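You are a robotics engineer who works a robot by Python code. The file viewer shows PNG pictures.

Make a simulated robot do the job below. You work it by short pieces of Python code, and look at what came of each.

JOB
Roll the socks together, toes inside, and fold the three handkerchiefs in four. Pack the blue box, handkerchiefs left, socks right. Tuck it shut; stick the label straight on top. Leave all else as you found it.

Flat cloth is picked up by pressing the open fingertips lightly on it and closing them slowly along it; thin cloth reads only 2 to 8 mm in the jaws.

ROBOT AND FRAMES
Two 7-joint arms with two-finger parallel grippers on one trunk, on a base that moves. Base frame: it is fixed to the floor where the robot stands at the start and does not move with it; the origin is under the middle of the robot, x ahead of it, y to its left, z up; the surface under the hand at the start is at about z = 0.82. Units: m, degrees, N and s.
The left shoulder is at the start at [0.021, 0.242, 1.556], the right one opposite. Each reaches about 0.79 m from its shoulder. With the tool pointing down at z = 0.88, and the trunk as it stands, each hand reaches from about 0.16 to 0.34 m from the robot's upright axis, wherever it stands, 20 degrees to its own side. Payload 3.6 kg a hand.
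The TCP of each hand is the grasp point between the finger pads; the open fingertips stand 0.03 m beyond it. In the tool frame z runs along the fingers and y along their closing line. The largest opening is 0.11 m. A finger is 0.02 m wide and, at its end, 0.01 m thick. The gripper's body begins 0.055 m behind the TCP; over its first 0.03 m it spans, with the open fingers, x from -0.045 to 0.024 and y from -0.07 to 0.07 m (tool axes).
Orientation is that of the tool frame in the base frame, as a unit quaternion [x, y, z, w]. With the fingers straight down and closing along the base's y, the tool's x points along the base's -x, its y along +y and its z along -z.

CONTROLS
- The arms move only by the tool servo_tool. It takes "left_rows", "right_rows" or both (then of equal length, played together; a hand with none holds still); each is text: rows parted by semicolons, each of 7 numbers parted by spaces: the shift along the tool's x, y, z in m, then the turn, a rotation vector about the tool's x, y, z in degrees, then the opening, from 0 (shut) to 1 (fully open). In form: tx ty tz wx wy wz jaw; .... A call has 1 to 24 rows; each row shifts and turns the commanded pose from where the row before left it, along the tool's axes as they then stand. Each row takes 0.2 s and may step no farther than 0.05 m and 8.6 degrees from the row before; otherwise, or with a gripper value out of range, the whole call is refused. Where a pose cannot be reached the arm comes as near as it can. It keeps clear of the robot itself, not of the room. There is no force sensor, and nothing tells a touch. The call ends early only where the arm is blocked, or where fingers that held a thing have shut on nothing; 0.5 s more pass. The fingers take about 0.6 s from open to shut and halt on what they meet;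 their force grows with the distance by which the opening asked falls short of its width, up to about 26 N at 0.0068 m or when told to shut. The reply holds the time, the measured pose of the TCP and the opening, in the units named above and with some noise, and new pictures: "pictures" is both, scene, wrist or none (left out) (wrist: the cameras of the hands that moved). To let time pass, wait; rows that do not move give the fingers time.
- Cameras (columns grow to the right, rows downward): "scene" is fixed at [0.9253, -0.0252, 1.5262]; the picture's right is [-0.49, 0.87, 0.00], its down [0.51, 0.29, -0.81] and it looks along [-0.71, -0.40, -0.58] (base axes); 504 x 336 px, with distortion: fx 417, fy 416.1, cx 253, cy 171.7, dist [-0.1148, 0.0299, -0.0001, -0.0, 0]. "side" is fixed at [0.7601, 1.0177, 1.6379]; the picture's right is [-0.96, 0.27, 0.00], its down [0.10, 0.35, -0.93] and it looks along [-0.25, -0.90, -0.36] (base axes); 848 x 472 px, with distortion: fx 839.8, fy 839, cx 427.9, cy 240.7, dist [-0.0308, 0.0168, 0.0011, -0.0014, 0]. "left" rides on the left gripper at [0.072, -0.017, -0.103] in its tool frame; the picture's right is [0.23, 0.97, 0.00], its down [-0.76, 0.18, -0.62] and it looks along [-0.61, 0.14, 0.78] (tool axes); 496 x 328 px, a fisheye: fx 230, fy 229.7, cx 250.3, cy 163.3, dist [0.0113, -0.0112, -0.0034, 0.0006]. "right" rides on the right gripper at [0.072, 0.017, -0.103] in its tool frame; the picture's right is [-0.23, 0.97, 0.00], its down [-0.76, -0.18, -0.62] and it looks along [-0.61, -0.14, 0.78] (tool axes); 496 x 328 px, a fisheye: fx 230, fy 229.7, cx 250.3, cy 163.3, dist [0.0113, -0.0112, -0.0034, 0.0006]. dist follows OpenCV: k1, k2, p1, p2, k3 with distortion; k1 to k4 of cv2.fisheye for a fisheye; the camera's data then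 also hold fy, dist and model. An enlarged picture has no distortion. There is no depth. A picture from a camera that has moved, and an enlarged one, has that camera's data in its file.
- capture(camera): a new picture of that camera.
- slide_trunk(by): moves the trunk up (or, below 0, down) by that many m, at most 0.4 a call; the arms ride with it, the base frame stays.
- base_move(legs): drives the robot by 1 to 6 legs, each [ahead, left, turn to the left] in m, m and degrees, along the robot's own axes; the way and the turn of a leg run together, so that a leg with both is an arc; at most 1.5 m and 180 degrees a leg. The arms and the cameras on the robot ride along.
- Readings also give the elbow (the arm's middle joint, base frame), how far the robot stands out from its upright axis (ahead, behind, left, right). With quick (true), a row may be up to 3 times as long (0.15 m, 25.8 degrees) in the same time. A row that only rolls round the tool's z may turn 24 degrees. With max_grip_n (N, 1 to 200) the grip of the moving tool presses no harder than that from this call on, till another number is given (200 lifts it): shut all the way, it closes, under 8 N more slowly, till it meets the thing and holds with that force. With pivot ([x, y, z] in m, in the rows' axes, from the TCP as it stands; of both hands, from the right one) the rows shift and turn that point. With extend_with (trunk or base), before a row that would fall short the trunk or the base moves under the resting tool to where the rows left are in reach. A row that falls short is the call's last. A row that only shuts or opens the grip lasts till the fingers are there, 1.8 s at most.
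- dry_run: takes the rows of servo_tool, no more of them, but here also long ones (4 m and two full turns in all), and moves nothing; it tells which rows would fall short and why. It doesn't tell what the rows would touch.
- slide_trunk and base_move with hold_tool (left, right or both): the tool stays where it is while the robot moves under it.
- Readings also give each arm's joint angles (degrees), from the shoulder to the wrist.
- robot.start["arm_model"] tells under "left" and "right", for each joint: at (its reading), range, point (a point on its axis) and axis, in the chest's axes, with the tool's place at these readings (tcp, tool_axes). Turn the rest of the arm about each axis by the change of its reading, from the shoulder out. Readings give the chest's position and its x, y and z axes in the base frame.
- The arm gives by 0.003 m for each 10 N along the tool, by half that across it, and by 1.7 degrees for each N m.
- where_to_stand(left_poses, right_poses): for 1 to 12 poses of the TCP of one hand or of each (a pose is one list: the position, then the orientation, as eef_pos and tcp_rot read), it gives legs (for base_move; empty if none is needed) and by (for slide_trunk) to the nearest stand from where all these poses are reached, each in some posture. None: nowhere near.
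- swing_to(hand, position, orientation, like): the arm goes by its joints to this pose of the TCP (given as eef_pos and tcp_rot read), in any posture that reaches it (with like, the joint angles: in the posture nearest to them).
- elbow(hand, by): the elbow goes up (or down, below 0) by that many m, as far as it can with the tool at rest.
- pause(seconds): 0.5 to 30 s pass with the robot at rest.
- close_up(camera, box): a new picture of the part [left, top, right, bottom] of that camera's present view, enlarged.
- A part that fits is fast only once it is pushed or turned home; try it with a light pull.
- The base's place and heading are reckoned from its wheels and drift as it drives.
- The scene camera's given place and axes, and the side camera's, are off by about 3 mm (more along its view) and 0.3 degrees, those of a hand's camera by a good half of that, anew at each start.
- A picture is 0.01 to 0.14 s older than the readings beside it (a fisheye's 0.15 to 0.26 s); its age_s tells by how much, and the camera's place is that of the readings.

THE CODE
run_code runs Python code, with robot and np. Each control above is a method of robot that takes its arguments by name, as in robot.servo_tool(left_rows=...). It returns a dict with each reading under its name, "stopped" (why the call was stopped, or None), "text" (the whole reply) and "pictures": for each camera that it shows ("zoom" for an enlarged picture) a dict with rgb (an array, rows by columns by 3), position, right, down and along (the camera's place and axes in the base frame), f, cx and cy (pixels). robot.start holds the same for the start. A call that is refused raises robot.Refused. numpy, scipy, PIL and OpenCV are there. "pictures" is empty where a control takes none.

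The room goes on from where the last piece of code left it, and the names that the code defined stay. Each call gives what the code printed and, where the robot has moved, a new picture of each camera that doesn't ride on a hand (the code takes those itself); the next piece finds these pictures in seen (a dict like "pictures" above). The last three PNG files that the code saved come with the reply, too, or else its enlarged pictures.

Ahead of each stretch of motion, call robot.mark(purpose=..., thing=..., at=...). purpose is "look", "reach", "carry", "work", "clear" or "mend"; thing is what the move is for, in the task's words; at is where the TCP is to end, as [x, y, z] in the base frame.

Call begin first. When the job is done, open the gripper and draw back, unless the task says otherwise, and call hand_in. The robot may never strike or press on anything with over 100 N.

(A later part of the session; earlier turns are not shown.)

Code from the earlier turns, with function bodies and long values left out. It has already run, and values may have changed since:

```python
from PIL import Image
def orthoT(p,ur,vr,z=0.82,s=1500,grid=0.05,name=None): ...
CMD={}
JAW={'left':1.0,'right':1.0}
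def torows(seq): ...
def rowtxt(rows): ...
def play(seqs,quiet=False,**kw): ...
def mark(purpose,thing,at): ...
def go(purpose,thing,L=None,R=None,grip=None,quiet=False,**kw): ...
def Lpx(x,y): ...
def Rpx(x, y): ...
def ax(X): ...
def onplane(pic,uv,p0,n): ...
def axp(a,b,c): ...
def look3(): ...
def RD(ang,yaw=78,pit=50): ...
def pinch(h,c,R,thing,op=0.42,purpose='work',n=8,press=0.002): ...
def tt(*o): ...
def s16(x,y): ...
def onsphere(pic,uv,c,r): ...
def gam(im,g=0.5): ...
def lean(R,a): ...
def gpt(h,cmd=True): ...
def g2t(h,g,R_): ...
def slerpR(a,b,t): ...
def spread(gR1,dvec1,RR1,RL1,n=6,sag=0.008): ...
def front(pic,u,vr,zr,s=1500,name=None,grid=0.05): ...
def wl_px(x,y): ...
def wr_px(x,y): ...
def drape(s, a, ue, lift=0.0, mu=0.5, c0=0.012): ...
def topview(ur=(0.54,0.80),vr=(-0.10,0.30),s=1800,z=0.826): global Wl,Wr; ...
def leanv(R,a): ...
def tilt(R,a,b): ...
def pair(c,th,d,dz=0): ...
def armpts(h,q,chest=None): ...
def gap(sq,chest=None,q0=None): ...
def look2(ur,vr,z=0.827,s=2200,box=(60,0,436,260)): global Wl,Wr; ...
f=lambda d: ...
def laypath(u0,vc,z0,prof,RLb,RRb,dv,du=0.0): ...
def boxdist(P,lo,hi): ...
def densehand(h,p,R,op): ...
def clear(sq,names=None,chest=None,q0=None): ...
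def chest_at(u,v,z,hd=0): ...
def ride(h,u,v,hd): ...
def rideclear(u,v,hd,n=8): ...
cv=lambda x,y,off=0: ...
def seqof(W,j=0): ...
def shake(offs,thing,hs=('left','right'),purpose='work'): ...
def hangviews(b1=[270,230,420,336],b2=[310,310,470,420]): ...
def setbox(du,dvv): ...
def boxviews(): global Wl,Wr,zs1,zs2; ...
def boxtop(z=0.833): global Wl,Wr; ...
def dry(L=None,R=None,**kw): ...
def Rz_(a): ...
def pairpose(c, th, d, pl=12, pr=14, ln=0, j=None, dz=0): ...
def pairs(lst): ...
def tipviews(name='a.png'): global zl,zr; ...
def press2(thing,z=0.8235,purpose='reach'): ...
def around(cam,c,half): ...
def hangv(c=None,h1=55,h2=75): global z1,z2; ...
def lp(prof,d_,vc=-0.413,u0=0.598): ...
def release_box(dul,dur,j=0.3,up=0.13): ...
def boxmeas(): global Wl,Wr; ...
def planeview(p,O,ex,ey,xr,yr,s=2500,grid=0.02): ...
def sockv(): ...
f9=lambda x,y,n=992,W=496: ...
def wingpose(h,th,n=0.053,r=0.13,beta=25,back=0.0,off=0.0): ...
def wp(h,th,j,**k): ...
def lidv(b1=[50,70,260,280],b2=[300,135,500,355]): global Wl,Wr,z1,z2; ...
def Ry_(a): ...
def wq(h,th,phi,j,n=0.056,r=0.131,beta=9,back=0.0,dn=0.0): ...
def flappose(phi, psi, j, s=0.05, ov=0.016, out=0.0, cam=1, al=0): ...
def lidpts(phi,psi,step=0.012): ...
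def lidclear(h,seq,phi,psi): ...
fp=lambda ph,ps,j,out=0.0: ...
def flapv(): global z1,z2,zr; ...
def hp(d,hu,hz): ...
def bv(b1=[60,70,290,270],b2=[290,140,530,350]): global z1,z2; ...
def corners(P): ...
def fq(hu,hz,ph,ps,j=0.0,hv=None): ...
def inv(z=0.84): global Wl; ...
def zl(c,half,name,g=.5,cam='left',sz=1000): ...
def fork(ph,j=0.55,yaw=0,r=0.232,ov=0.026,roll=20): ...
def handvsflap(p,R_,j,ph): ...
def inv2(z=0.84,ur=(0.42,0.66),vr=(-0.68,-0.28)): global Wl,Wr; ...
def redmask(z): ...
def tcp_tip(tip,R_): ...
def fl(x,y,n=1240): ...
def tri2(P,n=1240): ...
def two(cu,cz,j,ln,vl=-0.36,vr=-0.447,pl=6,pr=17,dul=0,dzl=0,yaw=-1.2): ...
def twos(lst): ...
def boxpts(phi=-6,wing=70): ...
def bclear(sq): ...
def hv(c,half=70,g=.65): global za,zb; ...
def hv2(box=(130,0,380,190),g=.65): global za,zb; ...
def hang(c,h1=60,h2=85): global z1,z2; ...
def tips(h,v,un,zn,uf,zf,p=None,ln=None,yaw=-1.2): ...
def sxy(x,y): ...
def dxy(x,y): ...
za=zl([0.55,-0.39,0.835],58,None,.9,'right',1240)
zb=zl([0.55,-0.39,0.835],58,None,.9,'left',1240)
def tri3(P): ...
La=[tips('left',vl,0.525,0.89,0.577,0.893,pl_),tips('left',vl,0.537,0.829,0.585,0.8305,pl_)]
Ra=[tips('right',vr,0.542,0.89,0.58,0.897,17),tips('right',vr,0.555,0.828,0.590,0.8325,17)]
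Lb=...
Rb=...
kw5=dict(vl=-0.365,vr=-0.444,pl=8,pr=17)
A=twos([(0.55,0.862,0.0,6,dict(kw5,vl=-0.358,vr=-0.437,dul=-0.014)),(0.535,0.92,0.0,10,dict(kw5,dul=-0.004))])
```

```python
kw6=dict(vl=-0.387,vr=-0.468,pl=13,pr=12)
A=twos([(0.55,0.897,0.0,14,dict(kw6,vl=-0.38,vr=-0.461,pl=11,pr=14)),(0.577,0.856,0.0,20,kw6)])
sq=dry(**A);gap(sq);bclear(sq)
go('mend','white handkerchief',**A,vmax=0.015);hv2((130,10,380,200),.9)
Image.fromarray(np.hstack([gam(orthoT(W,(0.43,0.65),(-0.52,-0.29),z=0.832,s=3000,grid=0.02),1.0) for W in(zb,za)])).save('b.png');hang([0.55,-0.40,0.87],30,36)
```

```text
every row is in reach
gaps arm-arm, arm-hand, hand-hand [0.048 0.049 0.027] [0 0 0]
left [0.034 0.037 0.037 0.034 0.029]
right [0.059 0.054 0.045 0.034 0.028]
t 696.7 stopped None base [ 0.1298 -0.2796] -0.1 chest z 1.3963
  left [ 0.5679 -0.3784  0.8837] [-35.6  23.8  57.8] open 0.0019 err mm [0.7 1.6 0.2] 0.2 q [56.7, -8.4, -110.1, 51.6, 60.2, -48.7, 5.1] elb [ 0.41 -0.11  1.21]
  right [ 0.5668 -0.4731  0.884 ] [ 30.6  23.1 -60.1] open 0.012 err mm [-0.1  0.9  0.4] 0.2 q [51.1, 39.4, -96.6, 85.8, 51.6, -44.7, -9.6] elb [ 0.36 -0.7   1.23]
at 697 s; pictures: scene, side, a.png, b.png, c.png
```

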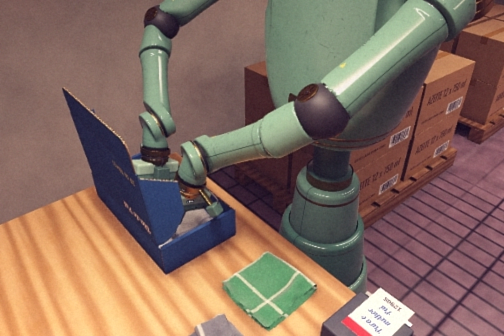

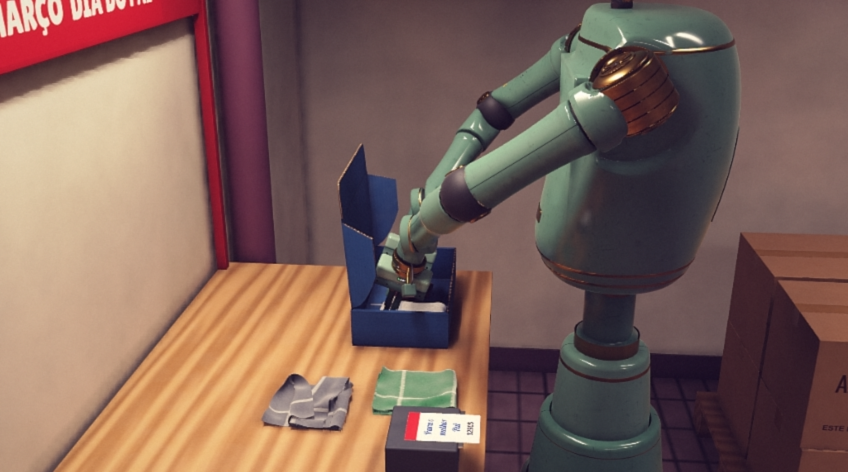

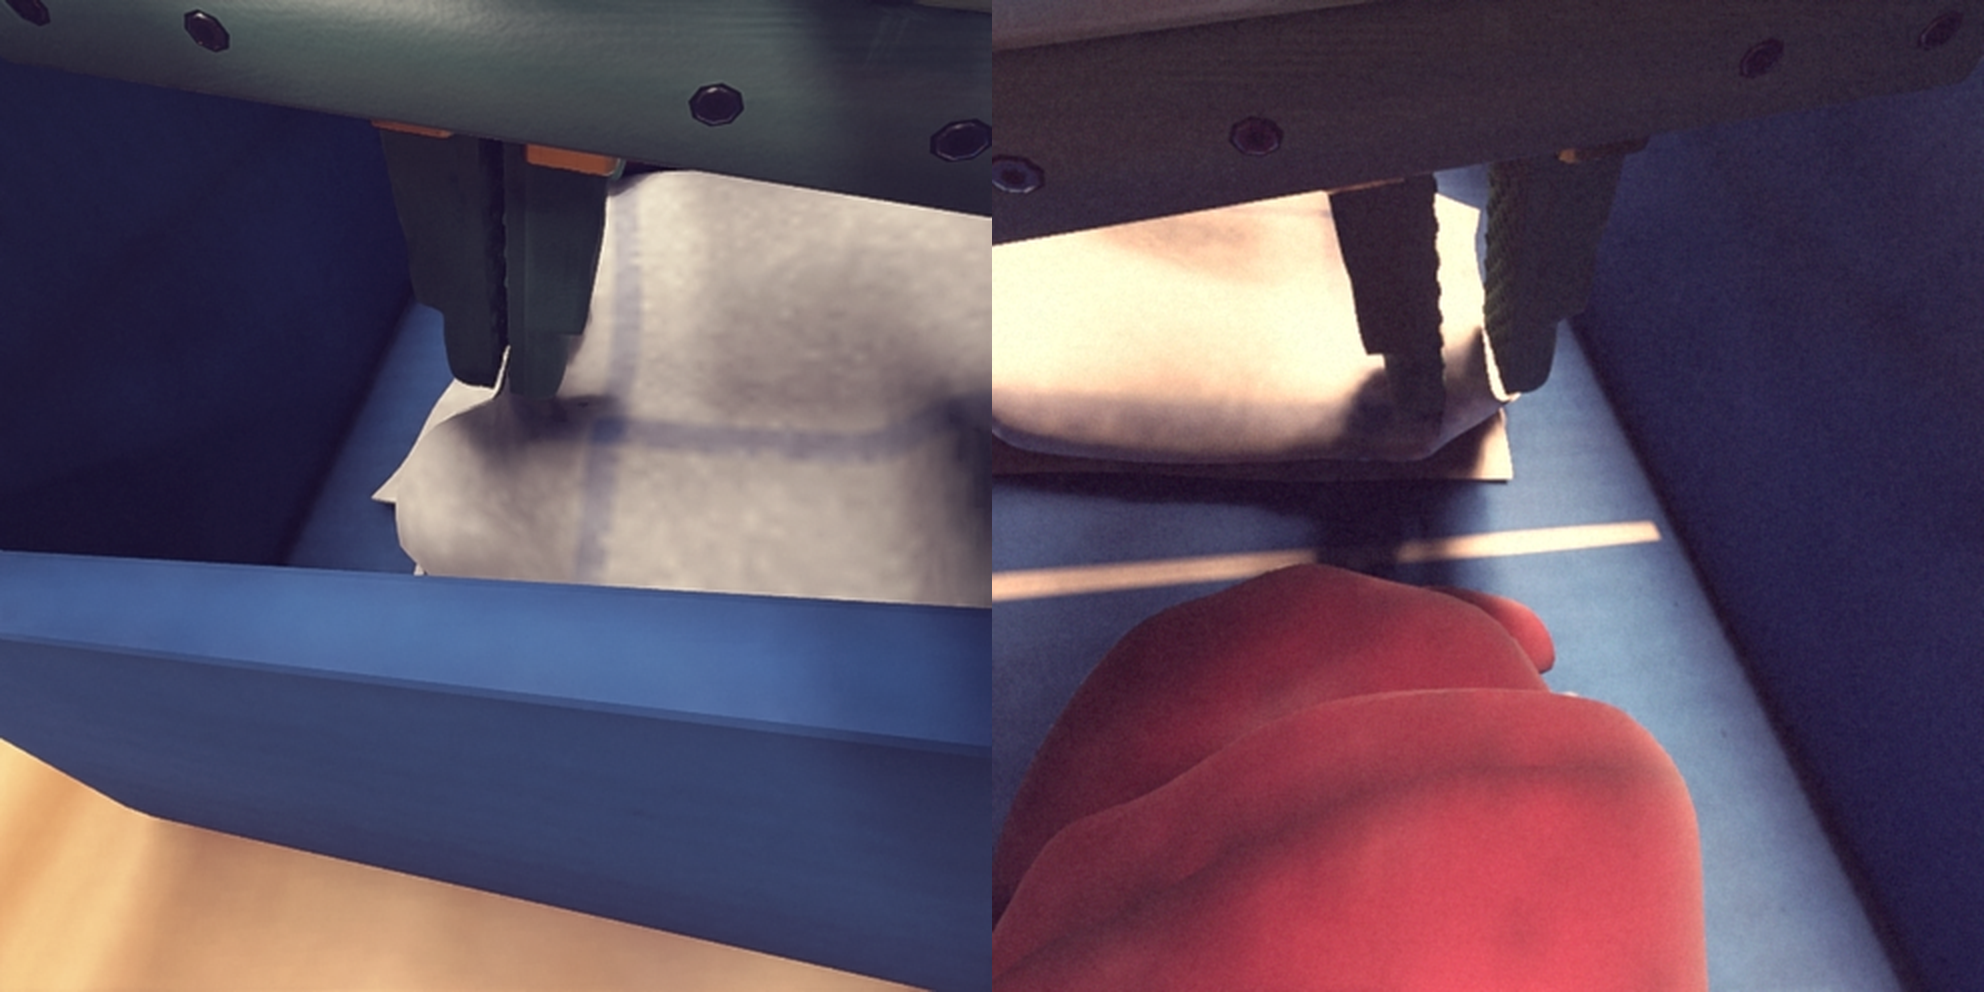

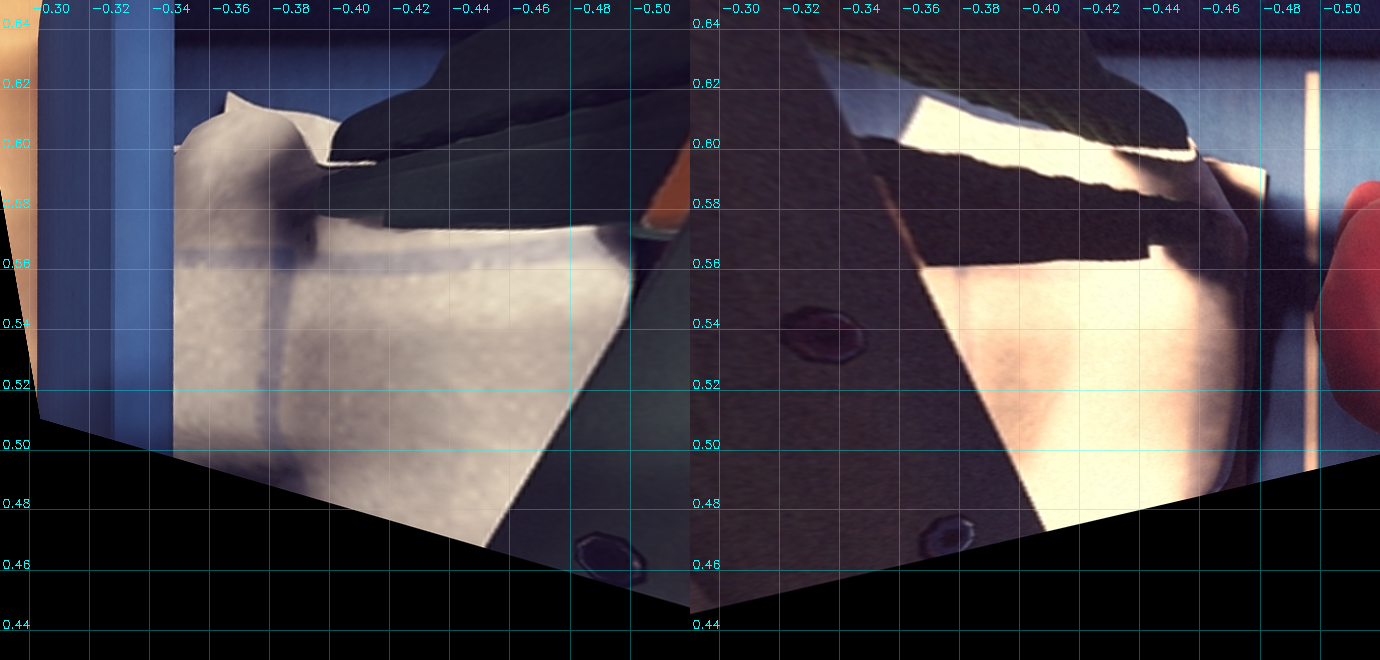

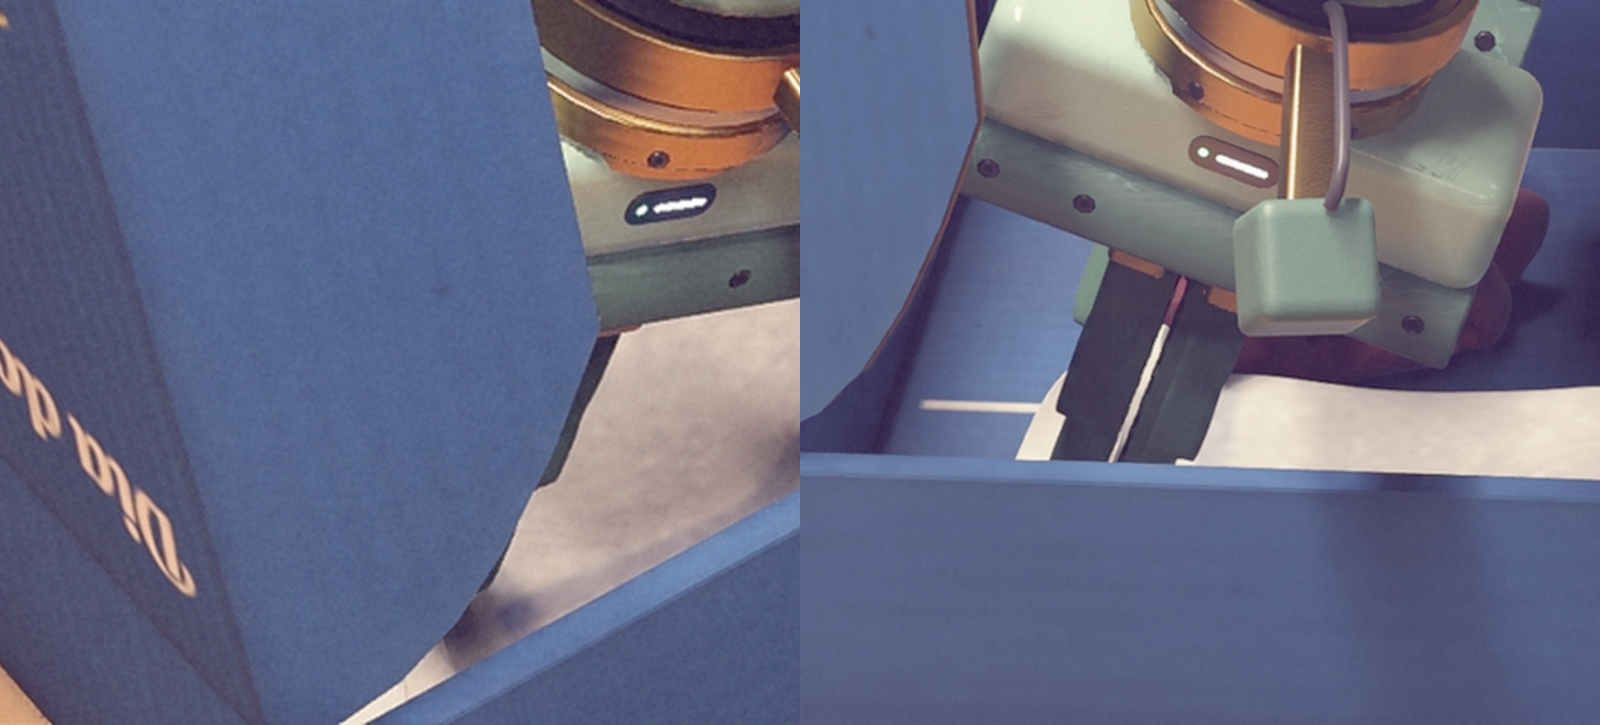

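```python
A=twos([(0.581,0.8362,0.0,20,dict(kw6,dul=-0.008,dzl=-0.002))])
go('mend','white handkerchief',**A,n=3)
A=twos([(0.601,0.8362,0.0,22,dict(kw6,dul=-0.008,dzl=-0.002))])
sq=dry(**A);bclear(sq)
go('mend','white handkerchief',**A,n=5);hv2((130,10,380,200),.9)
Image.fromarray(np.hstack([gam(orthoT(W,(0.43,0.65),(-0.52,-0.29),z=0.832,s=3000,grid=0.02),1.0) for W in(zb,za)])).save('b.png')
```

```text
t 697.7 stopped None base [ 0.1298 -0.2796] -0.1 chest z 1.3963
  left [ 0.5636 -0.3787  0.8619] [-35.6  23.8  57.8] open 0.0019 err mm [0.5 1.4 0.2] 0.2 q [53.5, -10.7, -110.6, 45.1, 59.2, -44.9, 1.9] elb [ 0.39 -0.12  1.2 ]
  right [ 0.571  -0.4725  0.8642] [ 30.9  23.1 -59.9] open 0.012 err mm [0.2 1.5 0.4] 0.2 q [49.9, 36.8, -97.0, 80.2, 51.5, -41.1, -12.2] elb [ 0.36 -0.69  1.22]
every row is in reach
left [0.021 0.02  0.014]
right [0.022 0.013 0.006]
t 699.2 stopped None base [ 0.1298 -0.2796] -0.1 chest z 1.3963
  left [ 0.5823 -0.3788  0.8623] [-33.5  25.5  60.3] open 0.002 err mm [0.1 1.2 1. ] 0.3 q [53.0, -13.0, -110.1, 38.7, 59.5, -41.7, -2.8] elb [ 0.39 -0.14  1.2 ]
  right [ 0.5894 -0.4729  0.8636] [ 28.   24.7 -63.1] open 0.012 err mm [-0.5  1.1  0.2] 0.2 q [50.3, 35.0, -96.6, 76.4, 50.9, -39.1, -14.1] elb [ 0.36 -0.68  1.21]
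at 699 s; pictures: scene, side, a.png, b.png
```

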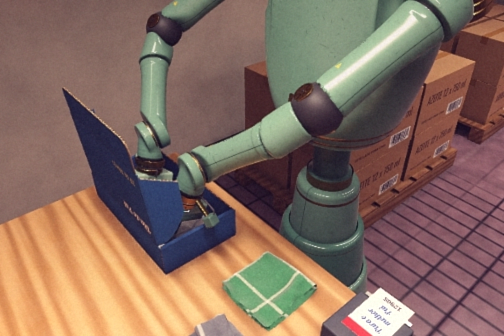

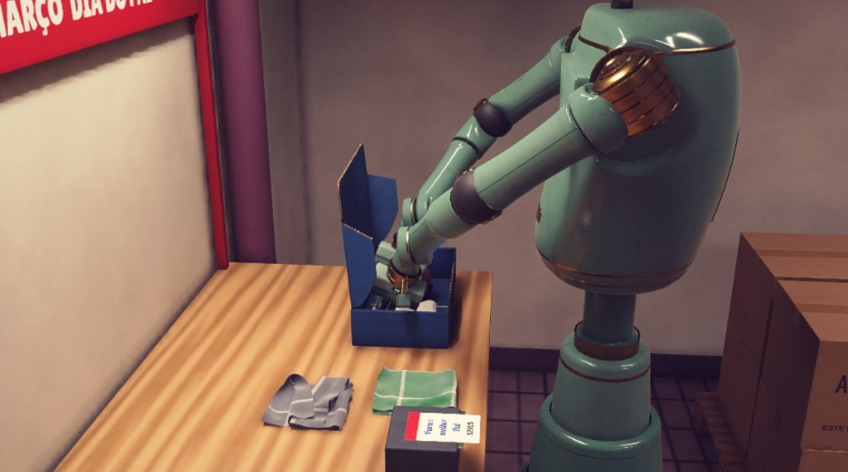

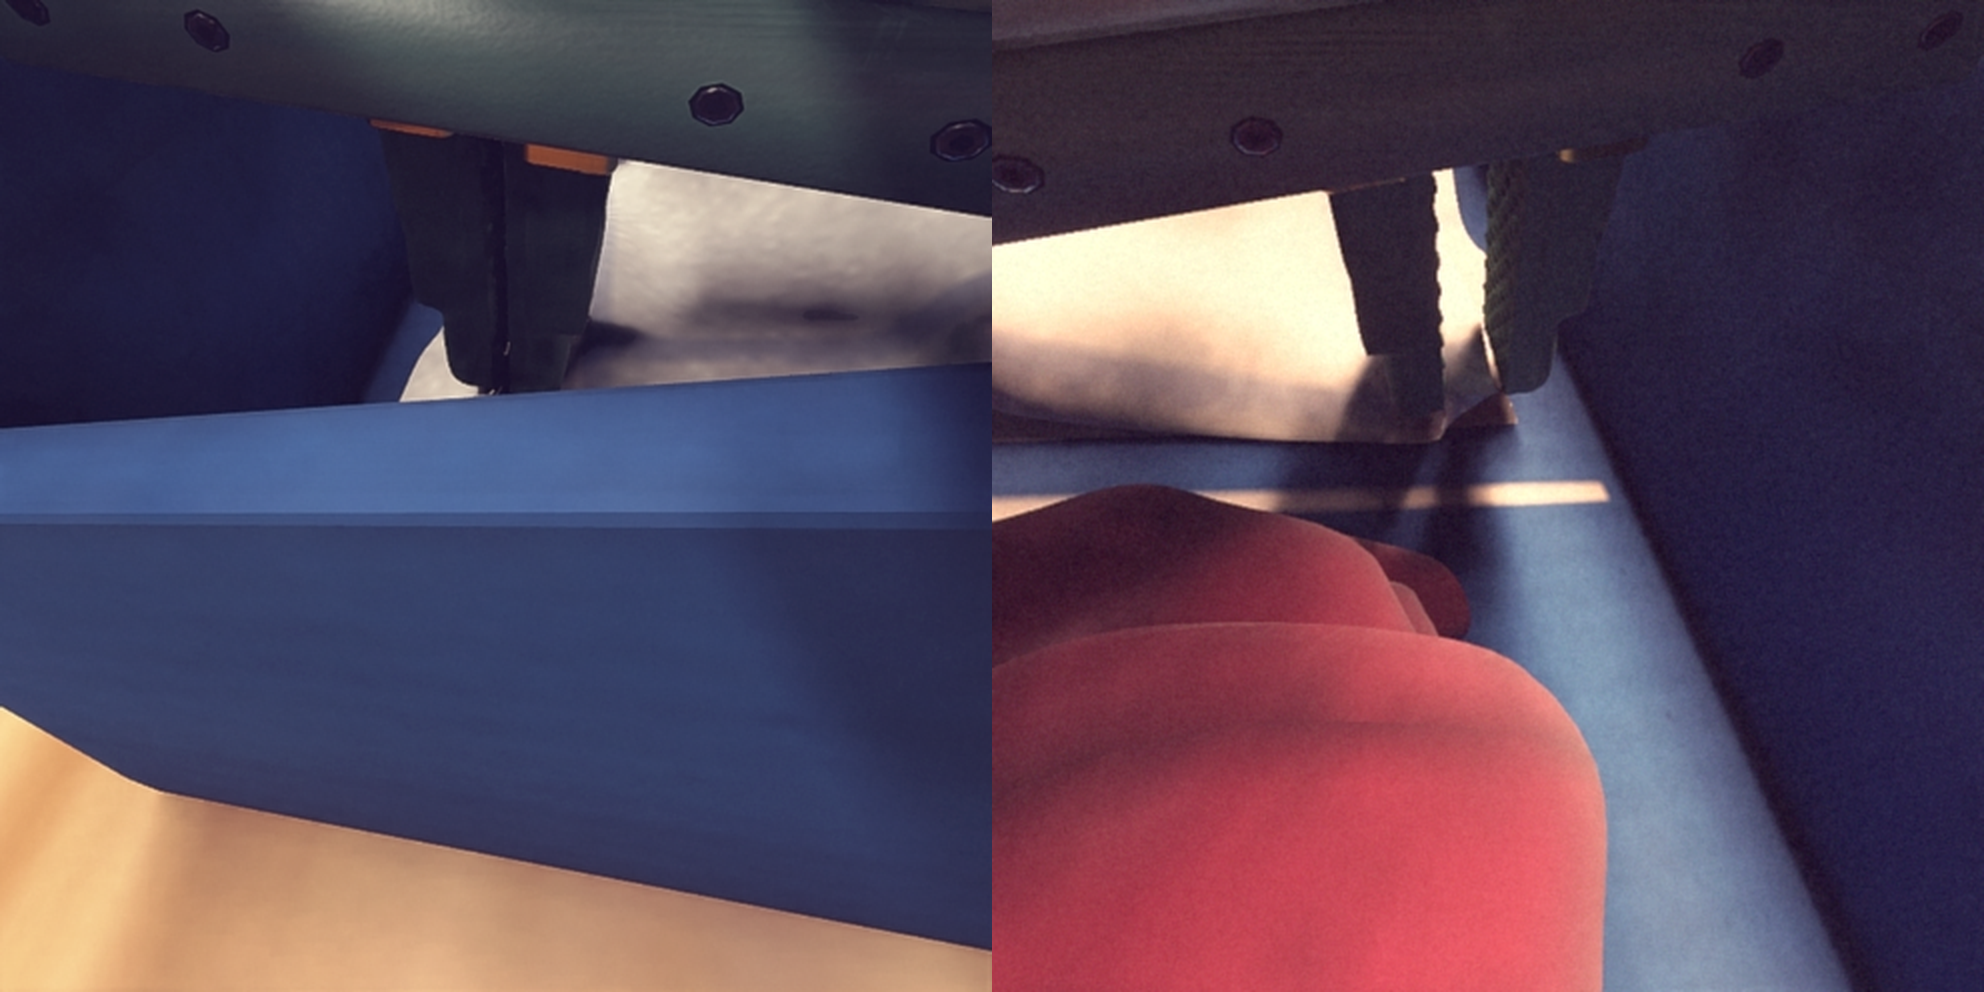

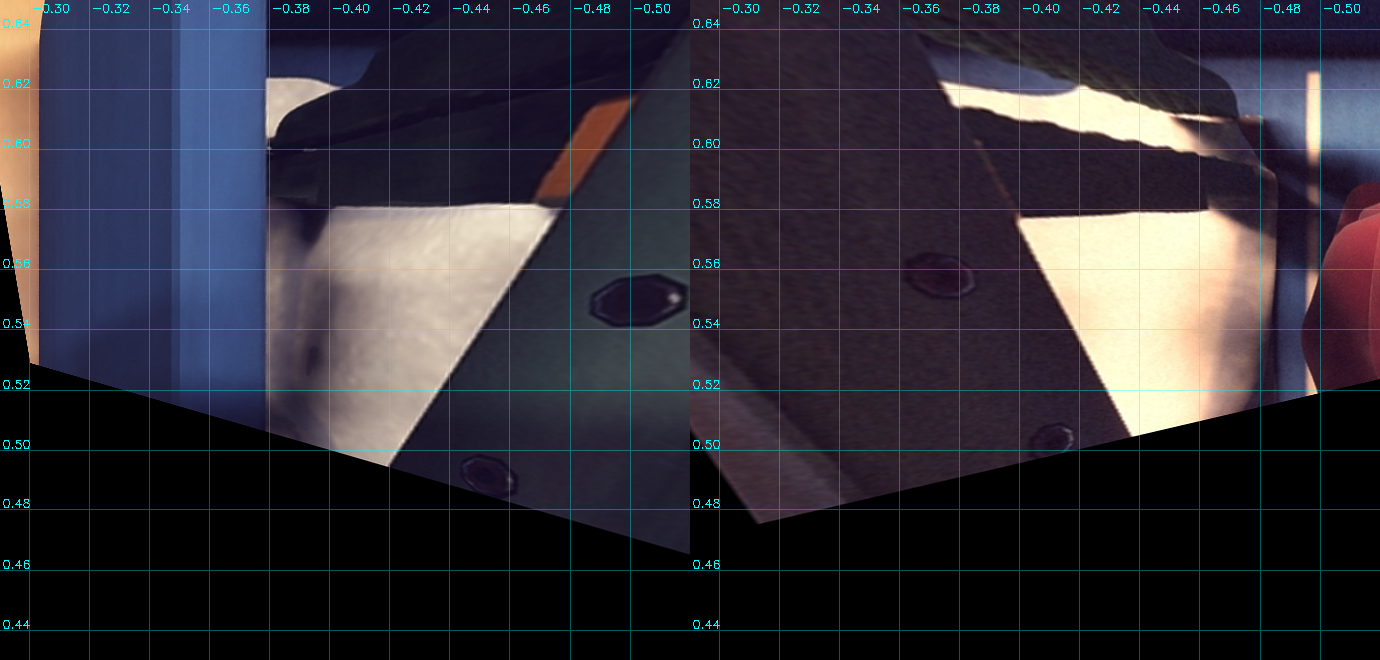

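```python
k=dict(kw6,dul=-0.008,dzl=-0.002)
A=twos([(0.601,0.843,0.0,22,k),(0.603,0.848,0.26,23,k),(0.598,0.875,0.3,22,k),(0.55,0.93,0.6,12,dict(vl=-0.375,vr=-0.468,pl=8,pr=14)),(0.50,0.96,0.75,4,dict(vl=-0.365,vr=-0.468,pl=4,pr=14))])
sq=dry(**A,vmax=0.025);bclear(sq);gap(sq)
go('mend','white handkerchief',**A,vmax=0.025);inv2(0.833,(0.43,0.65),(-0.52,-0.29))
```

```text
every row is in reach
left [0.014 0.015 0.019 0.025 0.036 0.038 0.043 0.048 0.051]
right [0.006 0.007 0.011 0.018 0.03  0.045 0.053 0.052 0.057]
gaps arm-arm, arm-hand, hand-hand [0.05  0.051 0.029] [3 0 3]
t 701.7 stopped None base [ 0.1298 -0.2796] -0.1 chest z 1.3968
  left [ 0.4988 -0.3613  0.9896] [-48.1   5.9  43.3] open 0.083 err mm [ 0.8  1.6 -0.3] 0.3 q [71.3, -2.2, -107.5, 79.9, 90.2, -78.5, 20.5] elb [ 0.45 -0.08  1.28]
  right [ 0.4977 -0.4736  0.9894] [ 73.4  14.3 -16. ] open 0.083 err mm [-0.1  1.6  0.4] 0.3 q [64.5, 51.2, -99.8, 109.9, 81.4, -63.2, -7.7] elb [ 0.35 -0.75  1.29]
at 702 s; pictures: scene, side, c.png, b.png
```

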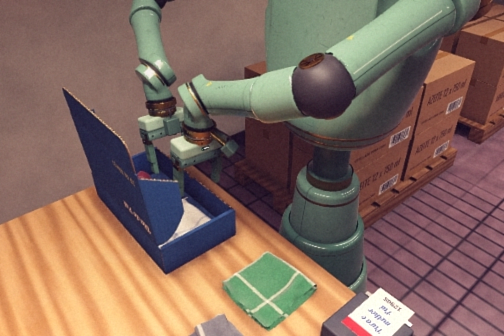

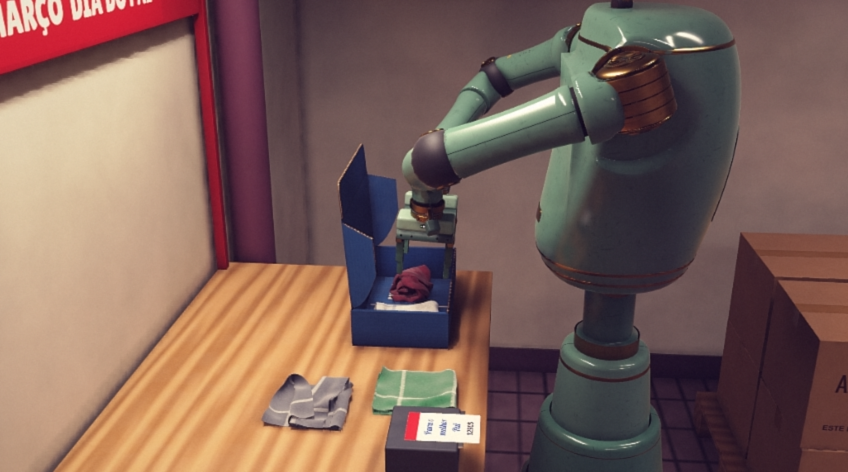

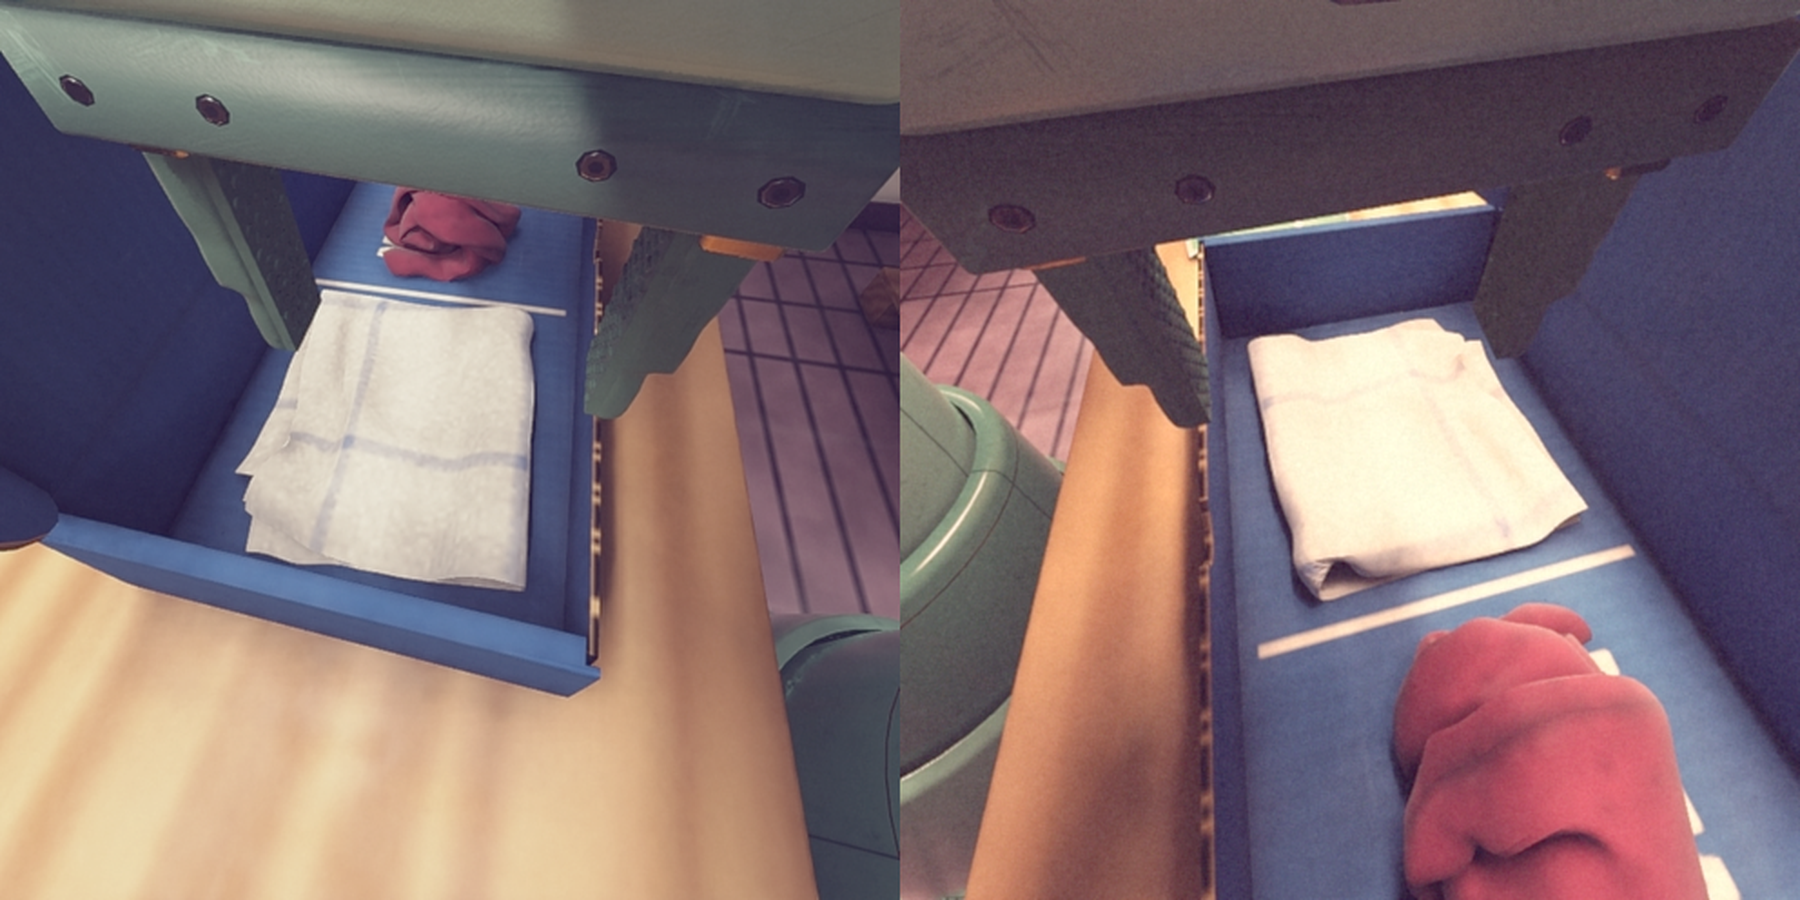

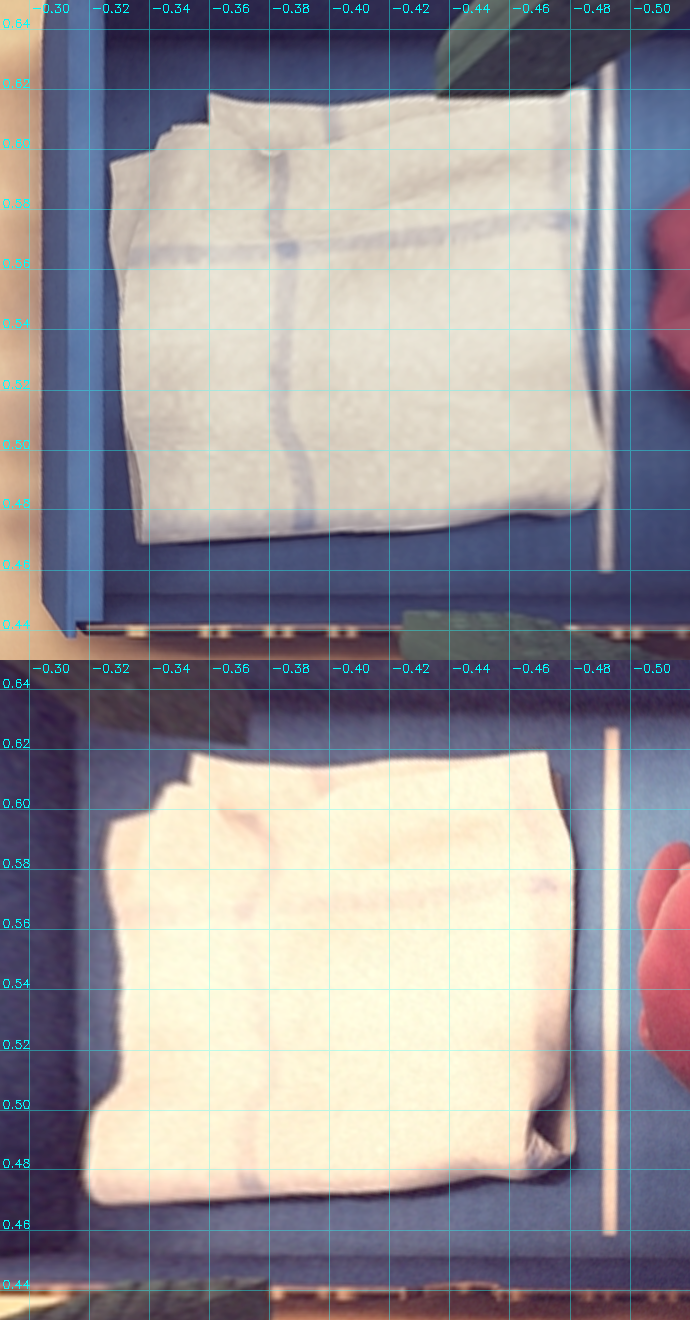

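```python
vl,vr=-0.083,-0.186
mid=twos([(0.47,0.965,0.6,3,dict(vl=-0.23,vr=-0.335,pl=6,pr=14)),(0.44,0.93,0.45,2,dict(vl=-0.11,vr=-0.213,pl=8,pr=14,yaw=0))])
La=mid['L']+[tips('left',vl,0.407,0.862,0.453,0.8635,8,yaw=0),tips('left',vl,0.407,0.8238,0.453,0.8255,8,yaw=0)]
Ra=mid['R']+[tips('right',vr,0.410,0.862,0.456,0.8635,14,yaw=0),tips('right',vr,0.410,0.8235,0.456,0.8252,14,yaw=0)]
sq=dry(L=La,R=Ra);bclear(sq);gap(sq)
go('mend','green handkerchief',L=La,R=Ra,vmax=0.035);hv2((150,10,360,170),.8)
```

```text
every row is in reach
left [0.051 0.038 0.038 0.045 0.065 0.099 0.137 0.172 0.193 0.198 0.189 0.186]
right [0.057 0.059 0.062 0.065 0.067 0.062 0.063 0.077 0.089 0.08  0.043 0.027]
gaps arm-arm, arm-hand, hand-hand [0.053 0.055 0.039] [0 0 0]
t 705.0 stopped None base [ 0.1298 -0.2796] -0.1 chest z 1.3967
  left [ 0.4293 -0.0777  0.8554] [-76.9   8.4  13.5] open 0.0452 err mm [ 0.3  1.2 -0.3] 0.4 q [56.5, 41.8, -116.0, 97.5, 60.3, -48.6, 0.8] elb [0.36 0.15 1.24]
  right [ 0.4318 -0.192   0.8559] [81.9 14.3 -8.3] open 0.045 err mm [-0.1  1.3  0. ] 0.1 q [47.6, -0.6, -104.8, 69.5, 65.3, -60.4, 11.4] elb [ 0.38 -0.49  1.17]
at 705 s; pictures: scene, side, a.png
```

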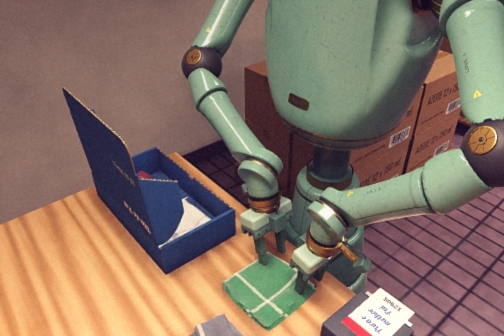

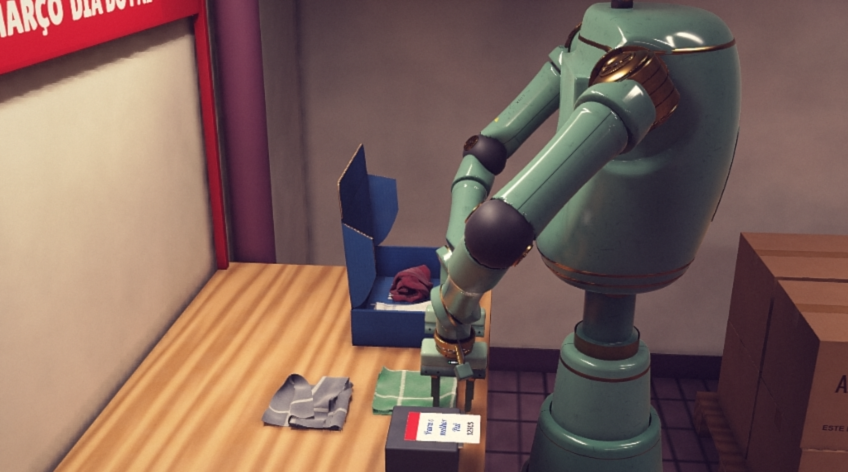

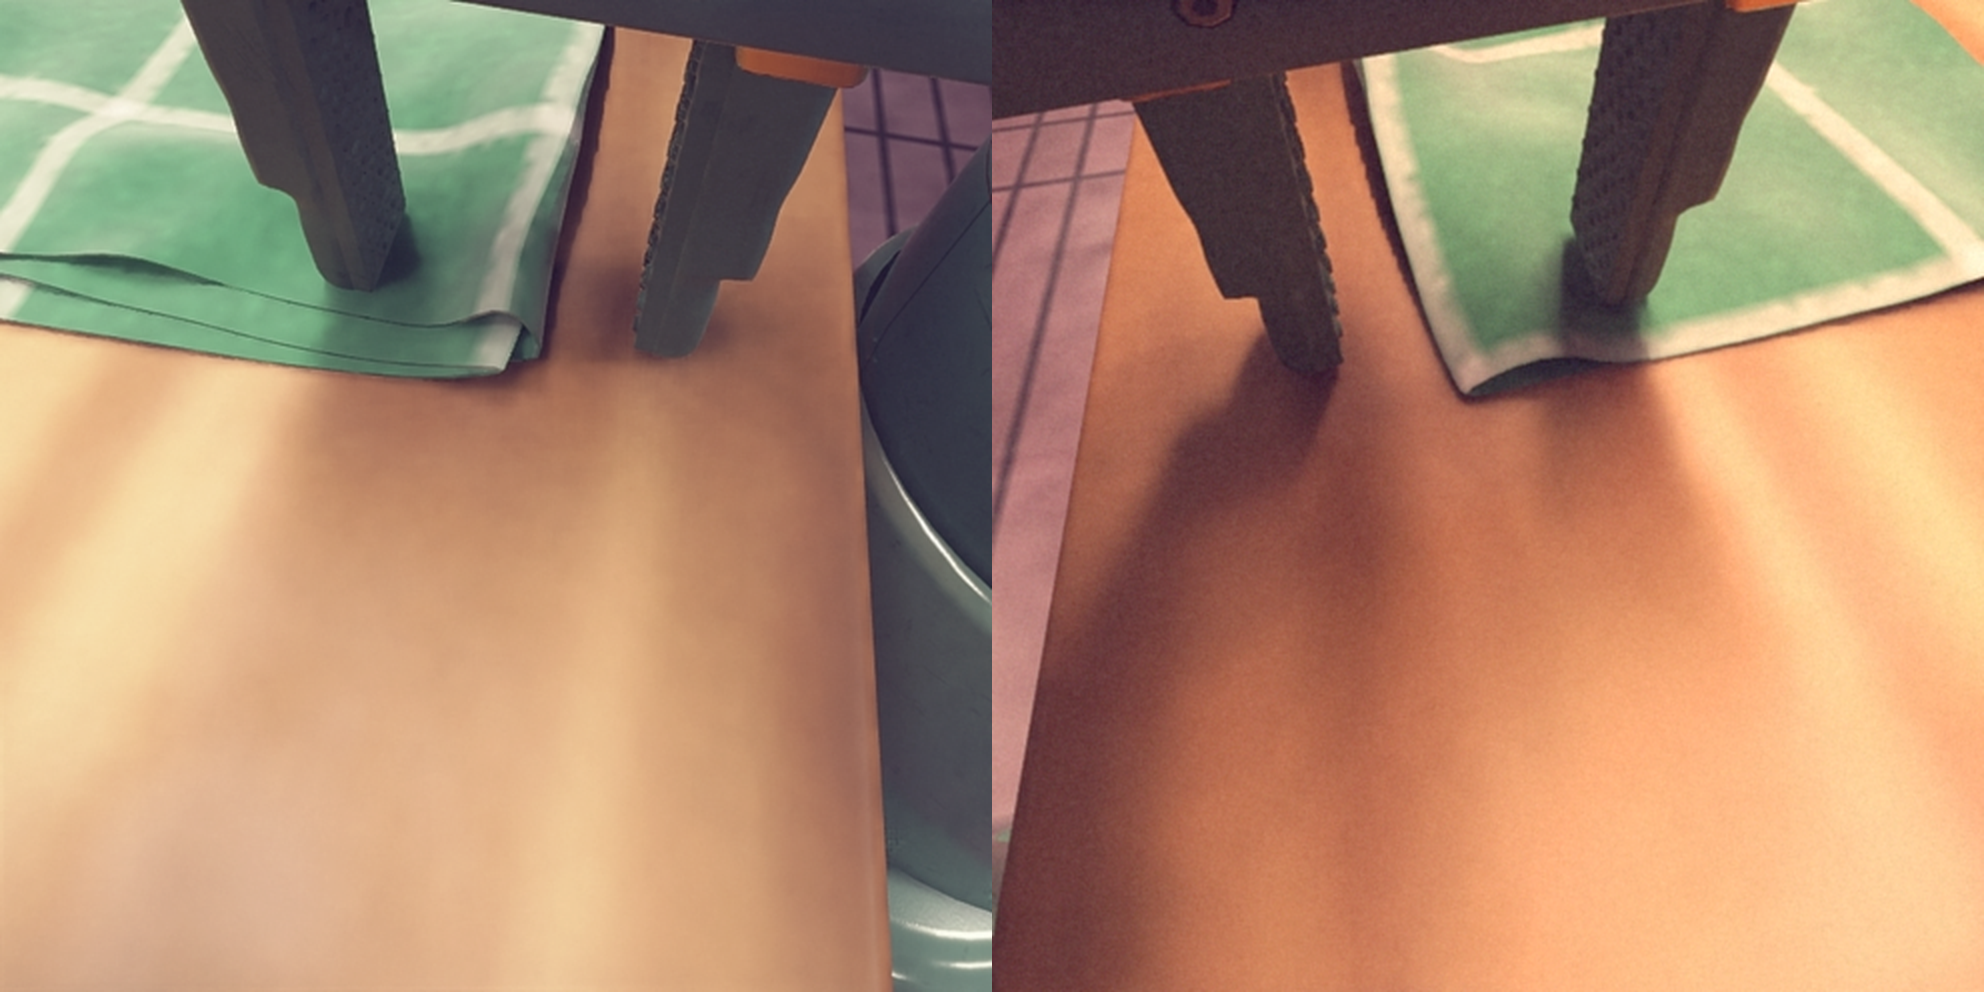

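```python
Lb=[tips('left',vl,0.409,0.8218,0.453,0.8235,8,yaw=0),tips('left',vl,0.424,0.822,0.447,0.8232,8,2,yaw=0),tips('left',vl,0.44,0.823,0.44,0.823,8,2,yaw=0)]
Rb=[tips('right',vr,0.412,0.8215,0.456,0.8232,14,yaw=0),tips('right',vr,0.427,0.8217,0.45,0.823,14,2,yaw=0),tips('right',vr,0.443,0.8227,0.443,0.8227,14,2,yaw=0)]
sq={h:[(CMD[h][0],CMD[h][1],JAW[h]),w[0]] for h,w in(('left',Lb),('right',Rb))}
def lin(a,b,n): return [(a[0]+(b[0]-a[0])*t,slerpR(a[1],b[1],t),a[2]+(b[2]-a[2])*t) for t in np.linspace(0,1,n+1)[1:]]
def runseq(purpose,thing,d,ns,**kw):
    sq={}
    for h,w in d.items():
        s=[(CMD[h][0],CMD[h][1],JAW[h])]
        for x,n in zip(w,ns): s+=lin(s[-1],x,n)
        sq[h]=s
    r=robot.dry_run(**{h+'_rows':rowtxt(torows(s[:25])) for h,s in sq.items()})
    if 'every row is in reach' not in r['text'] or 'short' in r['text']: print(r['text']);raise RuntimeError('reach')
    mark(purpose,thing,next(iter(sq.values()))[-1][0]);return play(sq,**kw)
runseq('mend','green handkerchief',dict(left=Lb,right=Rb),[1,4,4]);hv2((150,10,360,170),.8)
```

```text
t 707.6 stopped None base [ 0.1298 -0.2796] -0.1 chest z 1.3968
  left [ 0.4381 -0.0781  0.8553] [-74.6   8.5  15.6] open 0.0057 err mm [-0.8  0.8  1.2] 0.3 q [56.9, 41.1, -115.8, 96.1, 61.5, -48.2, -0.4] elb [0.36 0.15 1.24]
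  right [ 0.4415 -0.1917  0.8556] [81.4 14.3 -9.1] open 0.002 err mm [-0.5  1.6  1.4] 0.4 q [47.8, -1.1, -104.2, 67.3, 66.5, -59.5, 8.6] elb [ 0.38 -0.49  1.18]
at 708 s; pictures: scene, side, a.png
```

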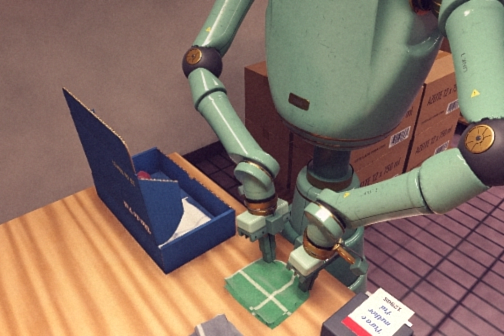

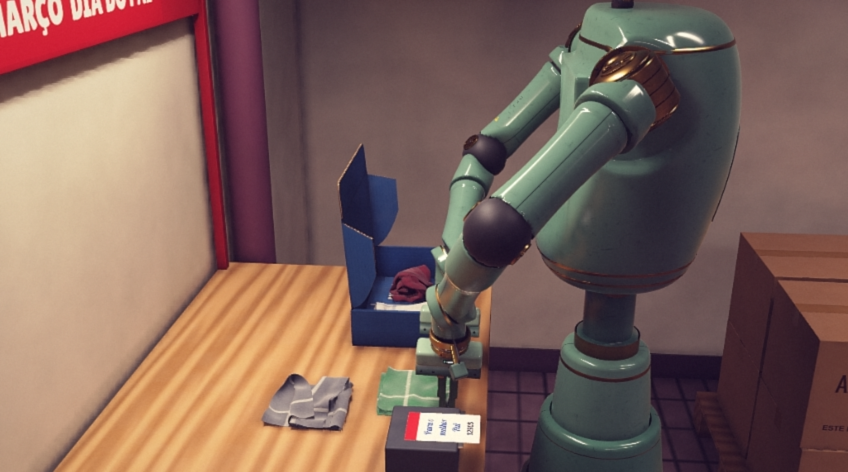

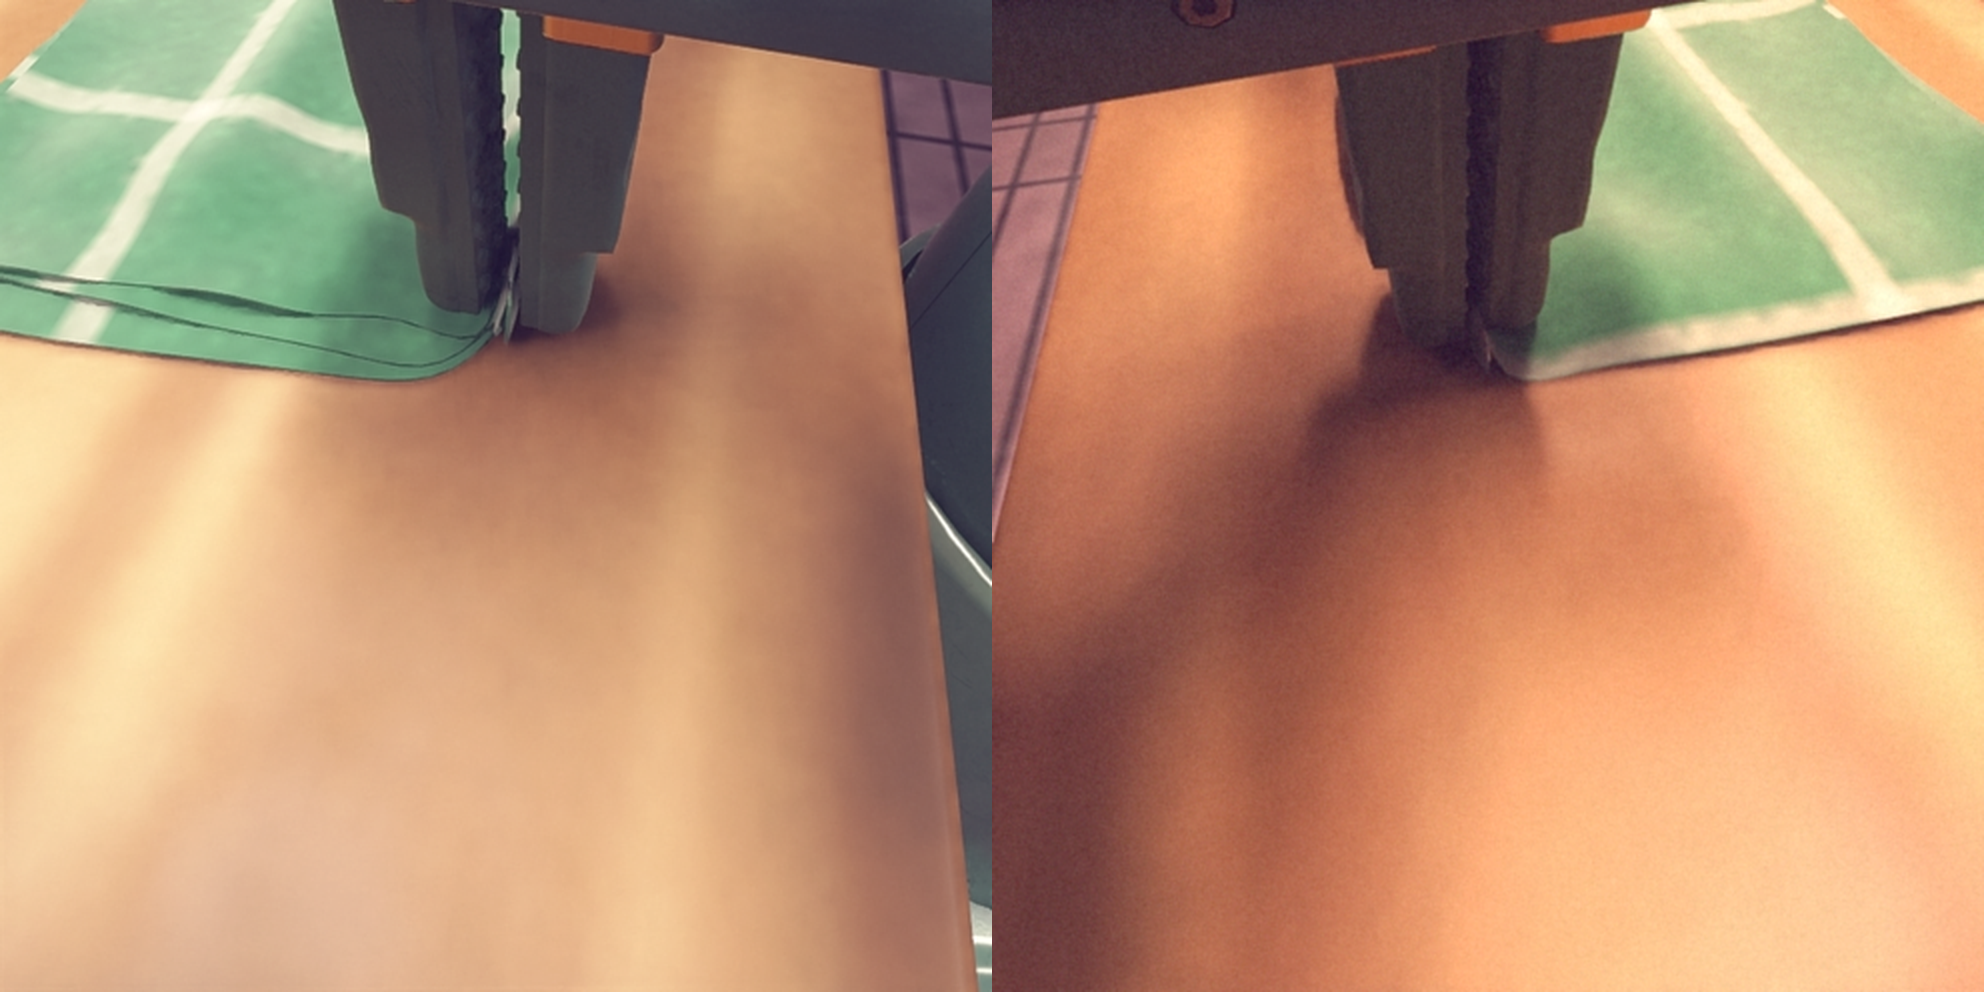

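```python
kG=dict(vl=-0.083,vr=-0.186,pl=8,pr=14,yaw=0);kB=dict(vl=-0.358,vr=-0.461,pl=6,pr=14,yaw=-1.2,dul=0.002)
A=twos([(0.455,0.87,0,3,kG),(0.485,0.95,0,10,kG),(0.50,1.035,0,20,dict(kG,vl=-0.115,vr=-0.218)),(0.51,1.065,0,25,dict(kG,vl=-0.24,vr=-0.343)),(0.545,1.055,0,30,kB),(0.595,1.01,0,42,kB)])
sq=dry(**A);bclear(sq);gap(sq)
go('mend','green handkerchief',**A,vmax=0.035);hv2((130,10,380,200),.7);hang([0.6,-0.41,0.94],42,50)
```

```text
every row is in reach
left [0.186 0.189 0.198 0.202 0.201 0.196 0.189 0.166 0.132 0.099 0.074 0.06  0.064 0.064 0.052 0.046]
right [0.02  0.038 0.075 0.078 0.077 0.077 0.089 0.086 0.075 0.078 0.093 0.118 0.107 0.095 0.065 0.047]
gaps arm-arm, arm-hand, hand-hand [0.058 0.061 0.042] [13 15 13]
t 711.5 stopped None base [ 0.1299 -0.2796] -0.1 chest z 1.3968
  left [ 0.5764 -0.3536  1.0331] [-10.8  42.5  82.8] open 0.0028 err mm [-0.7  0.9  0.9] 0.5 q [71.4, 1.1, -110.4, 89.7, 48.9, -86.2, 42.4] elb [ 0.45 -0.06  1.28]
  right [ 0.5753 -0.4664  1.0321] [ 18.8  43.7 -75.5] open 0.0018 err mm [-0.1  1.5  0.5] 0.4 q [61.8, 52.2, -100.3, 115.9, 26.5, -58.0, 17.5] elb [ 0.34 -0.75  1.29]
at 713 s; pictures: scene, side, a.png, c.png
```

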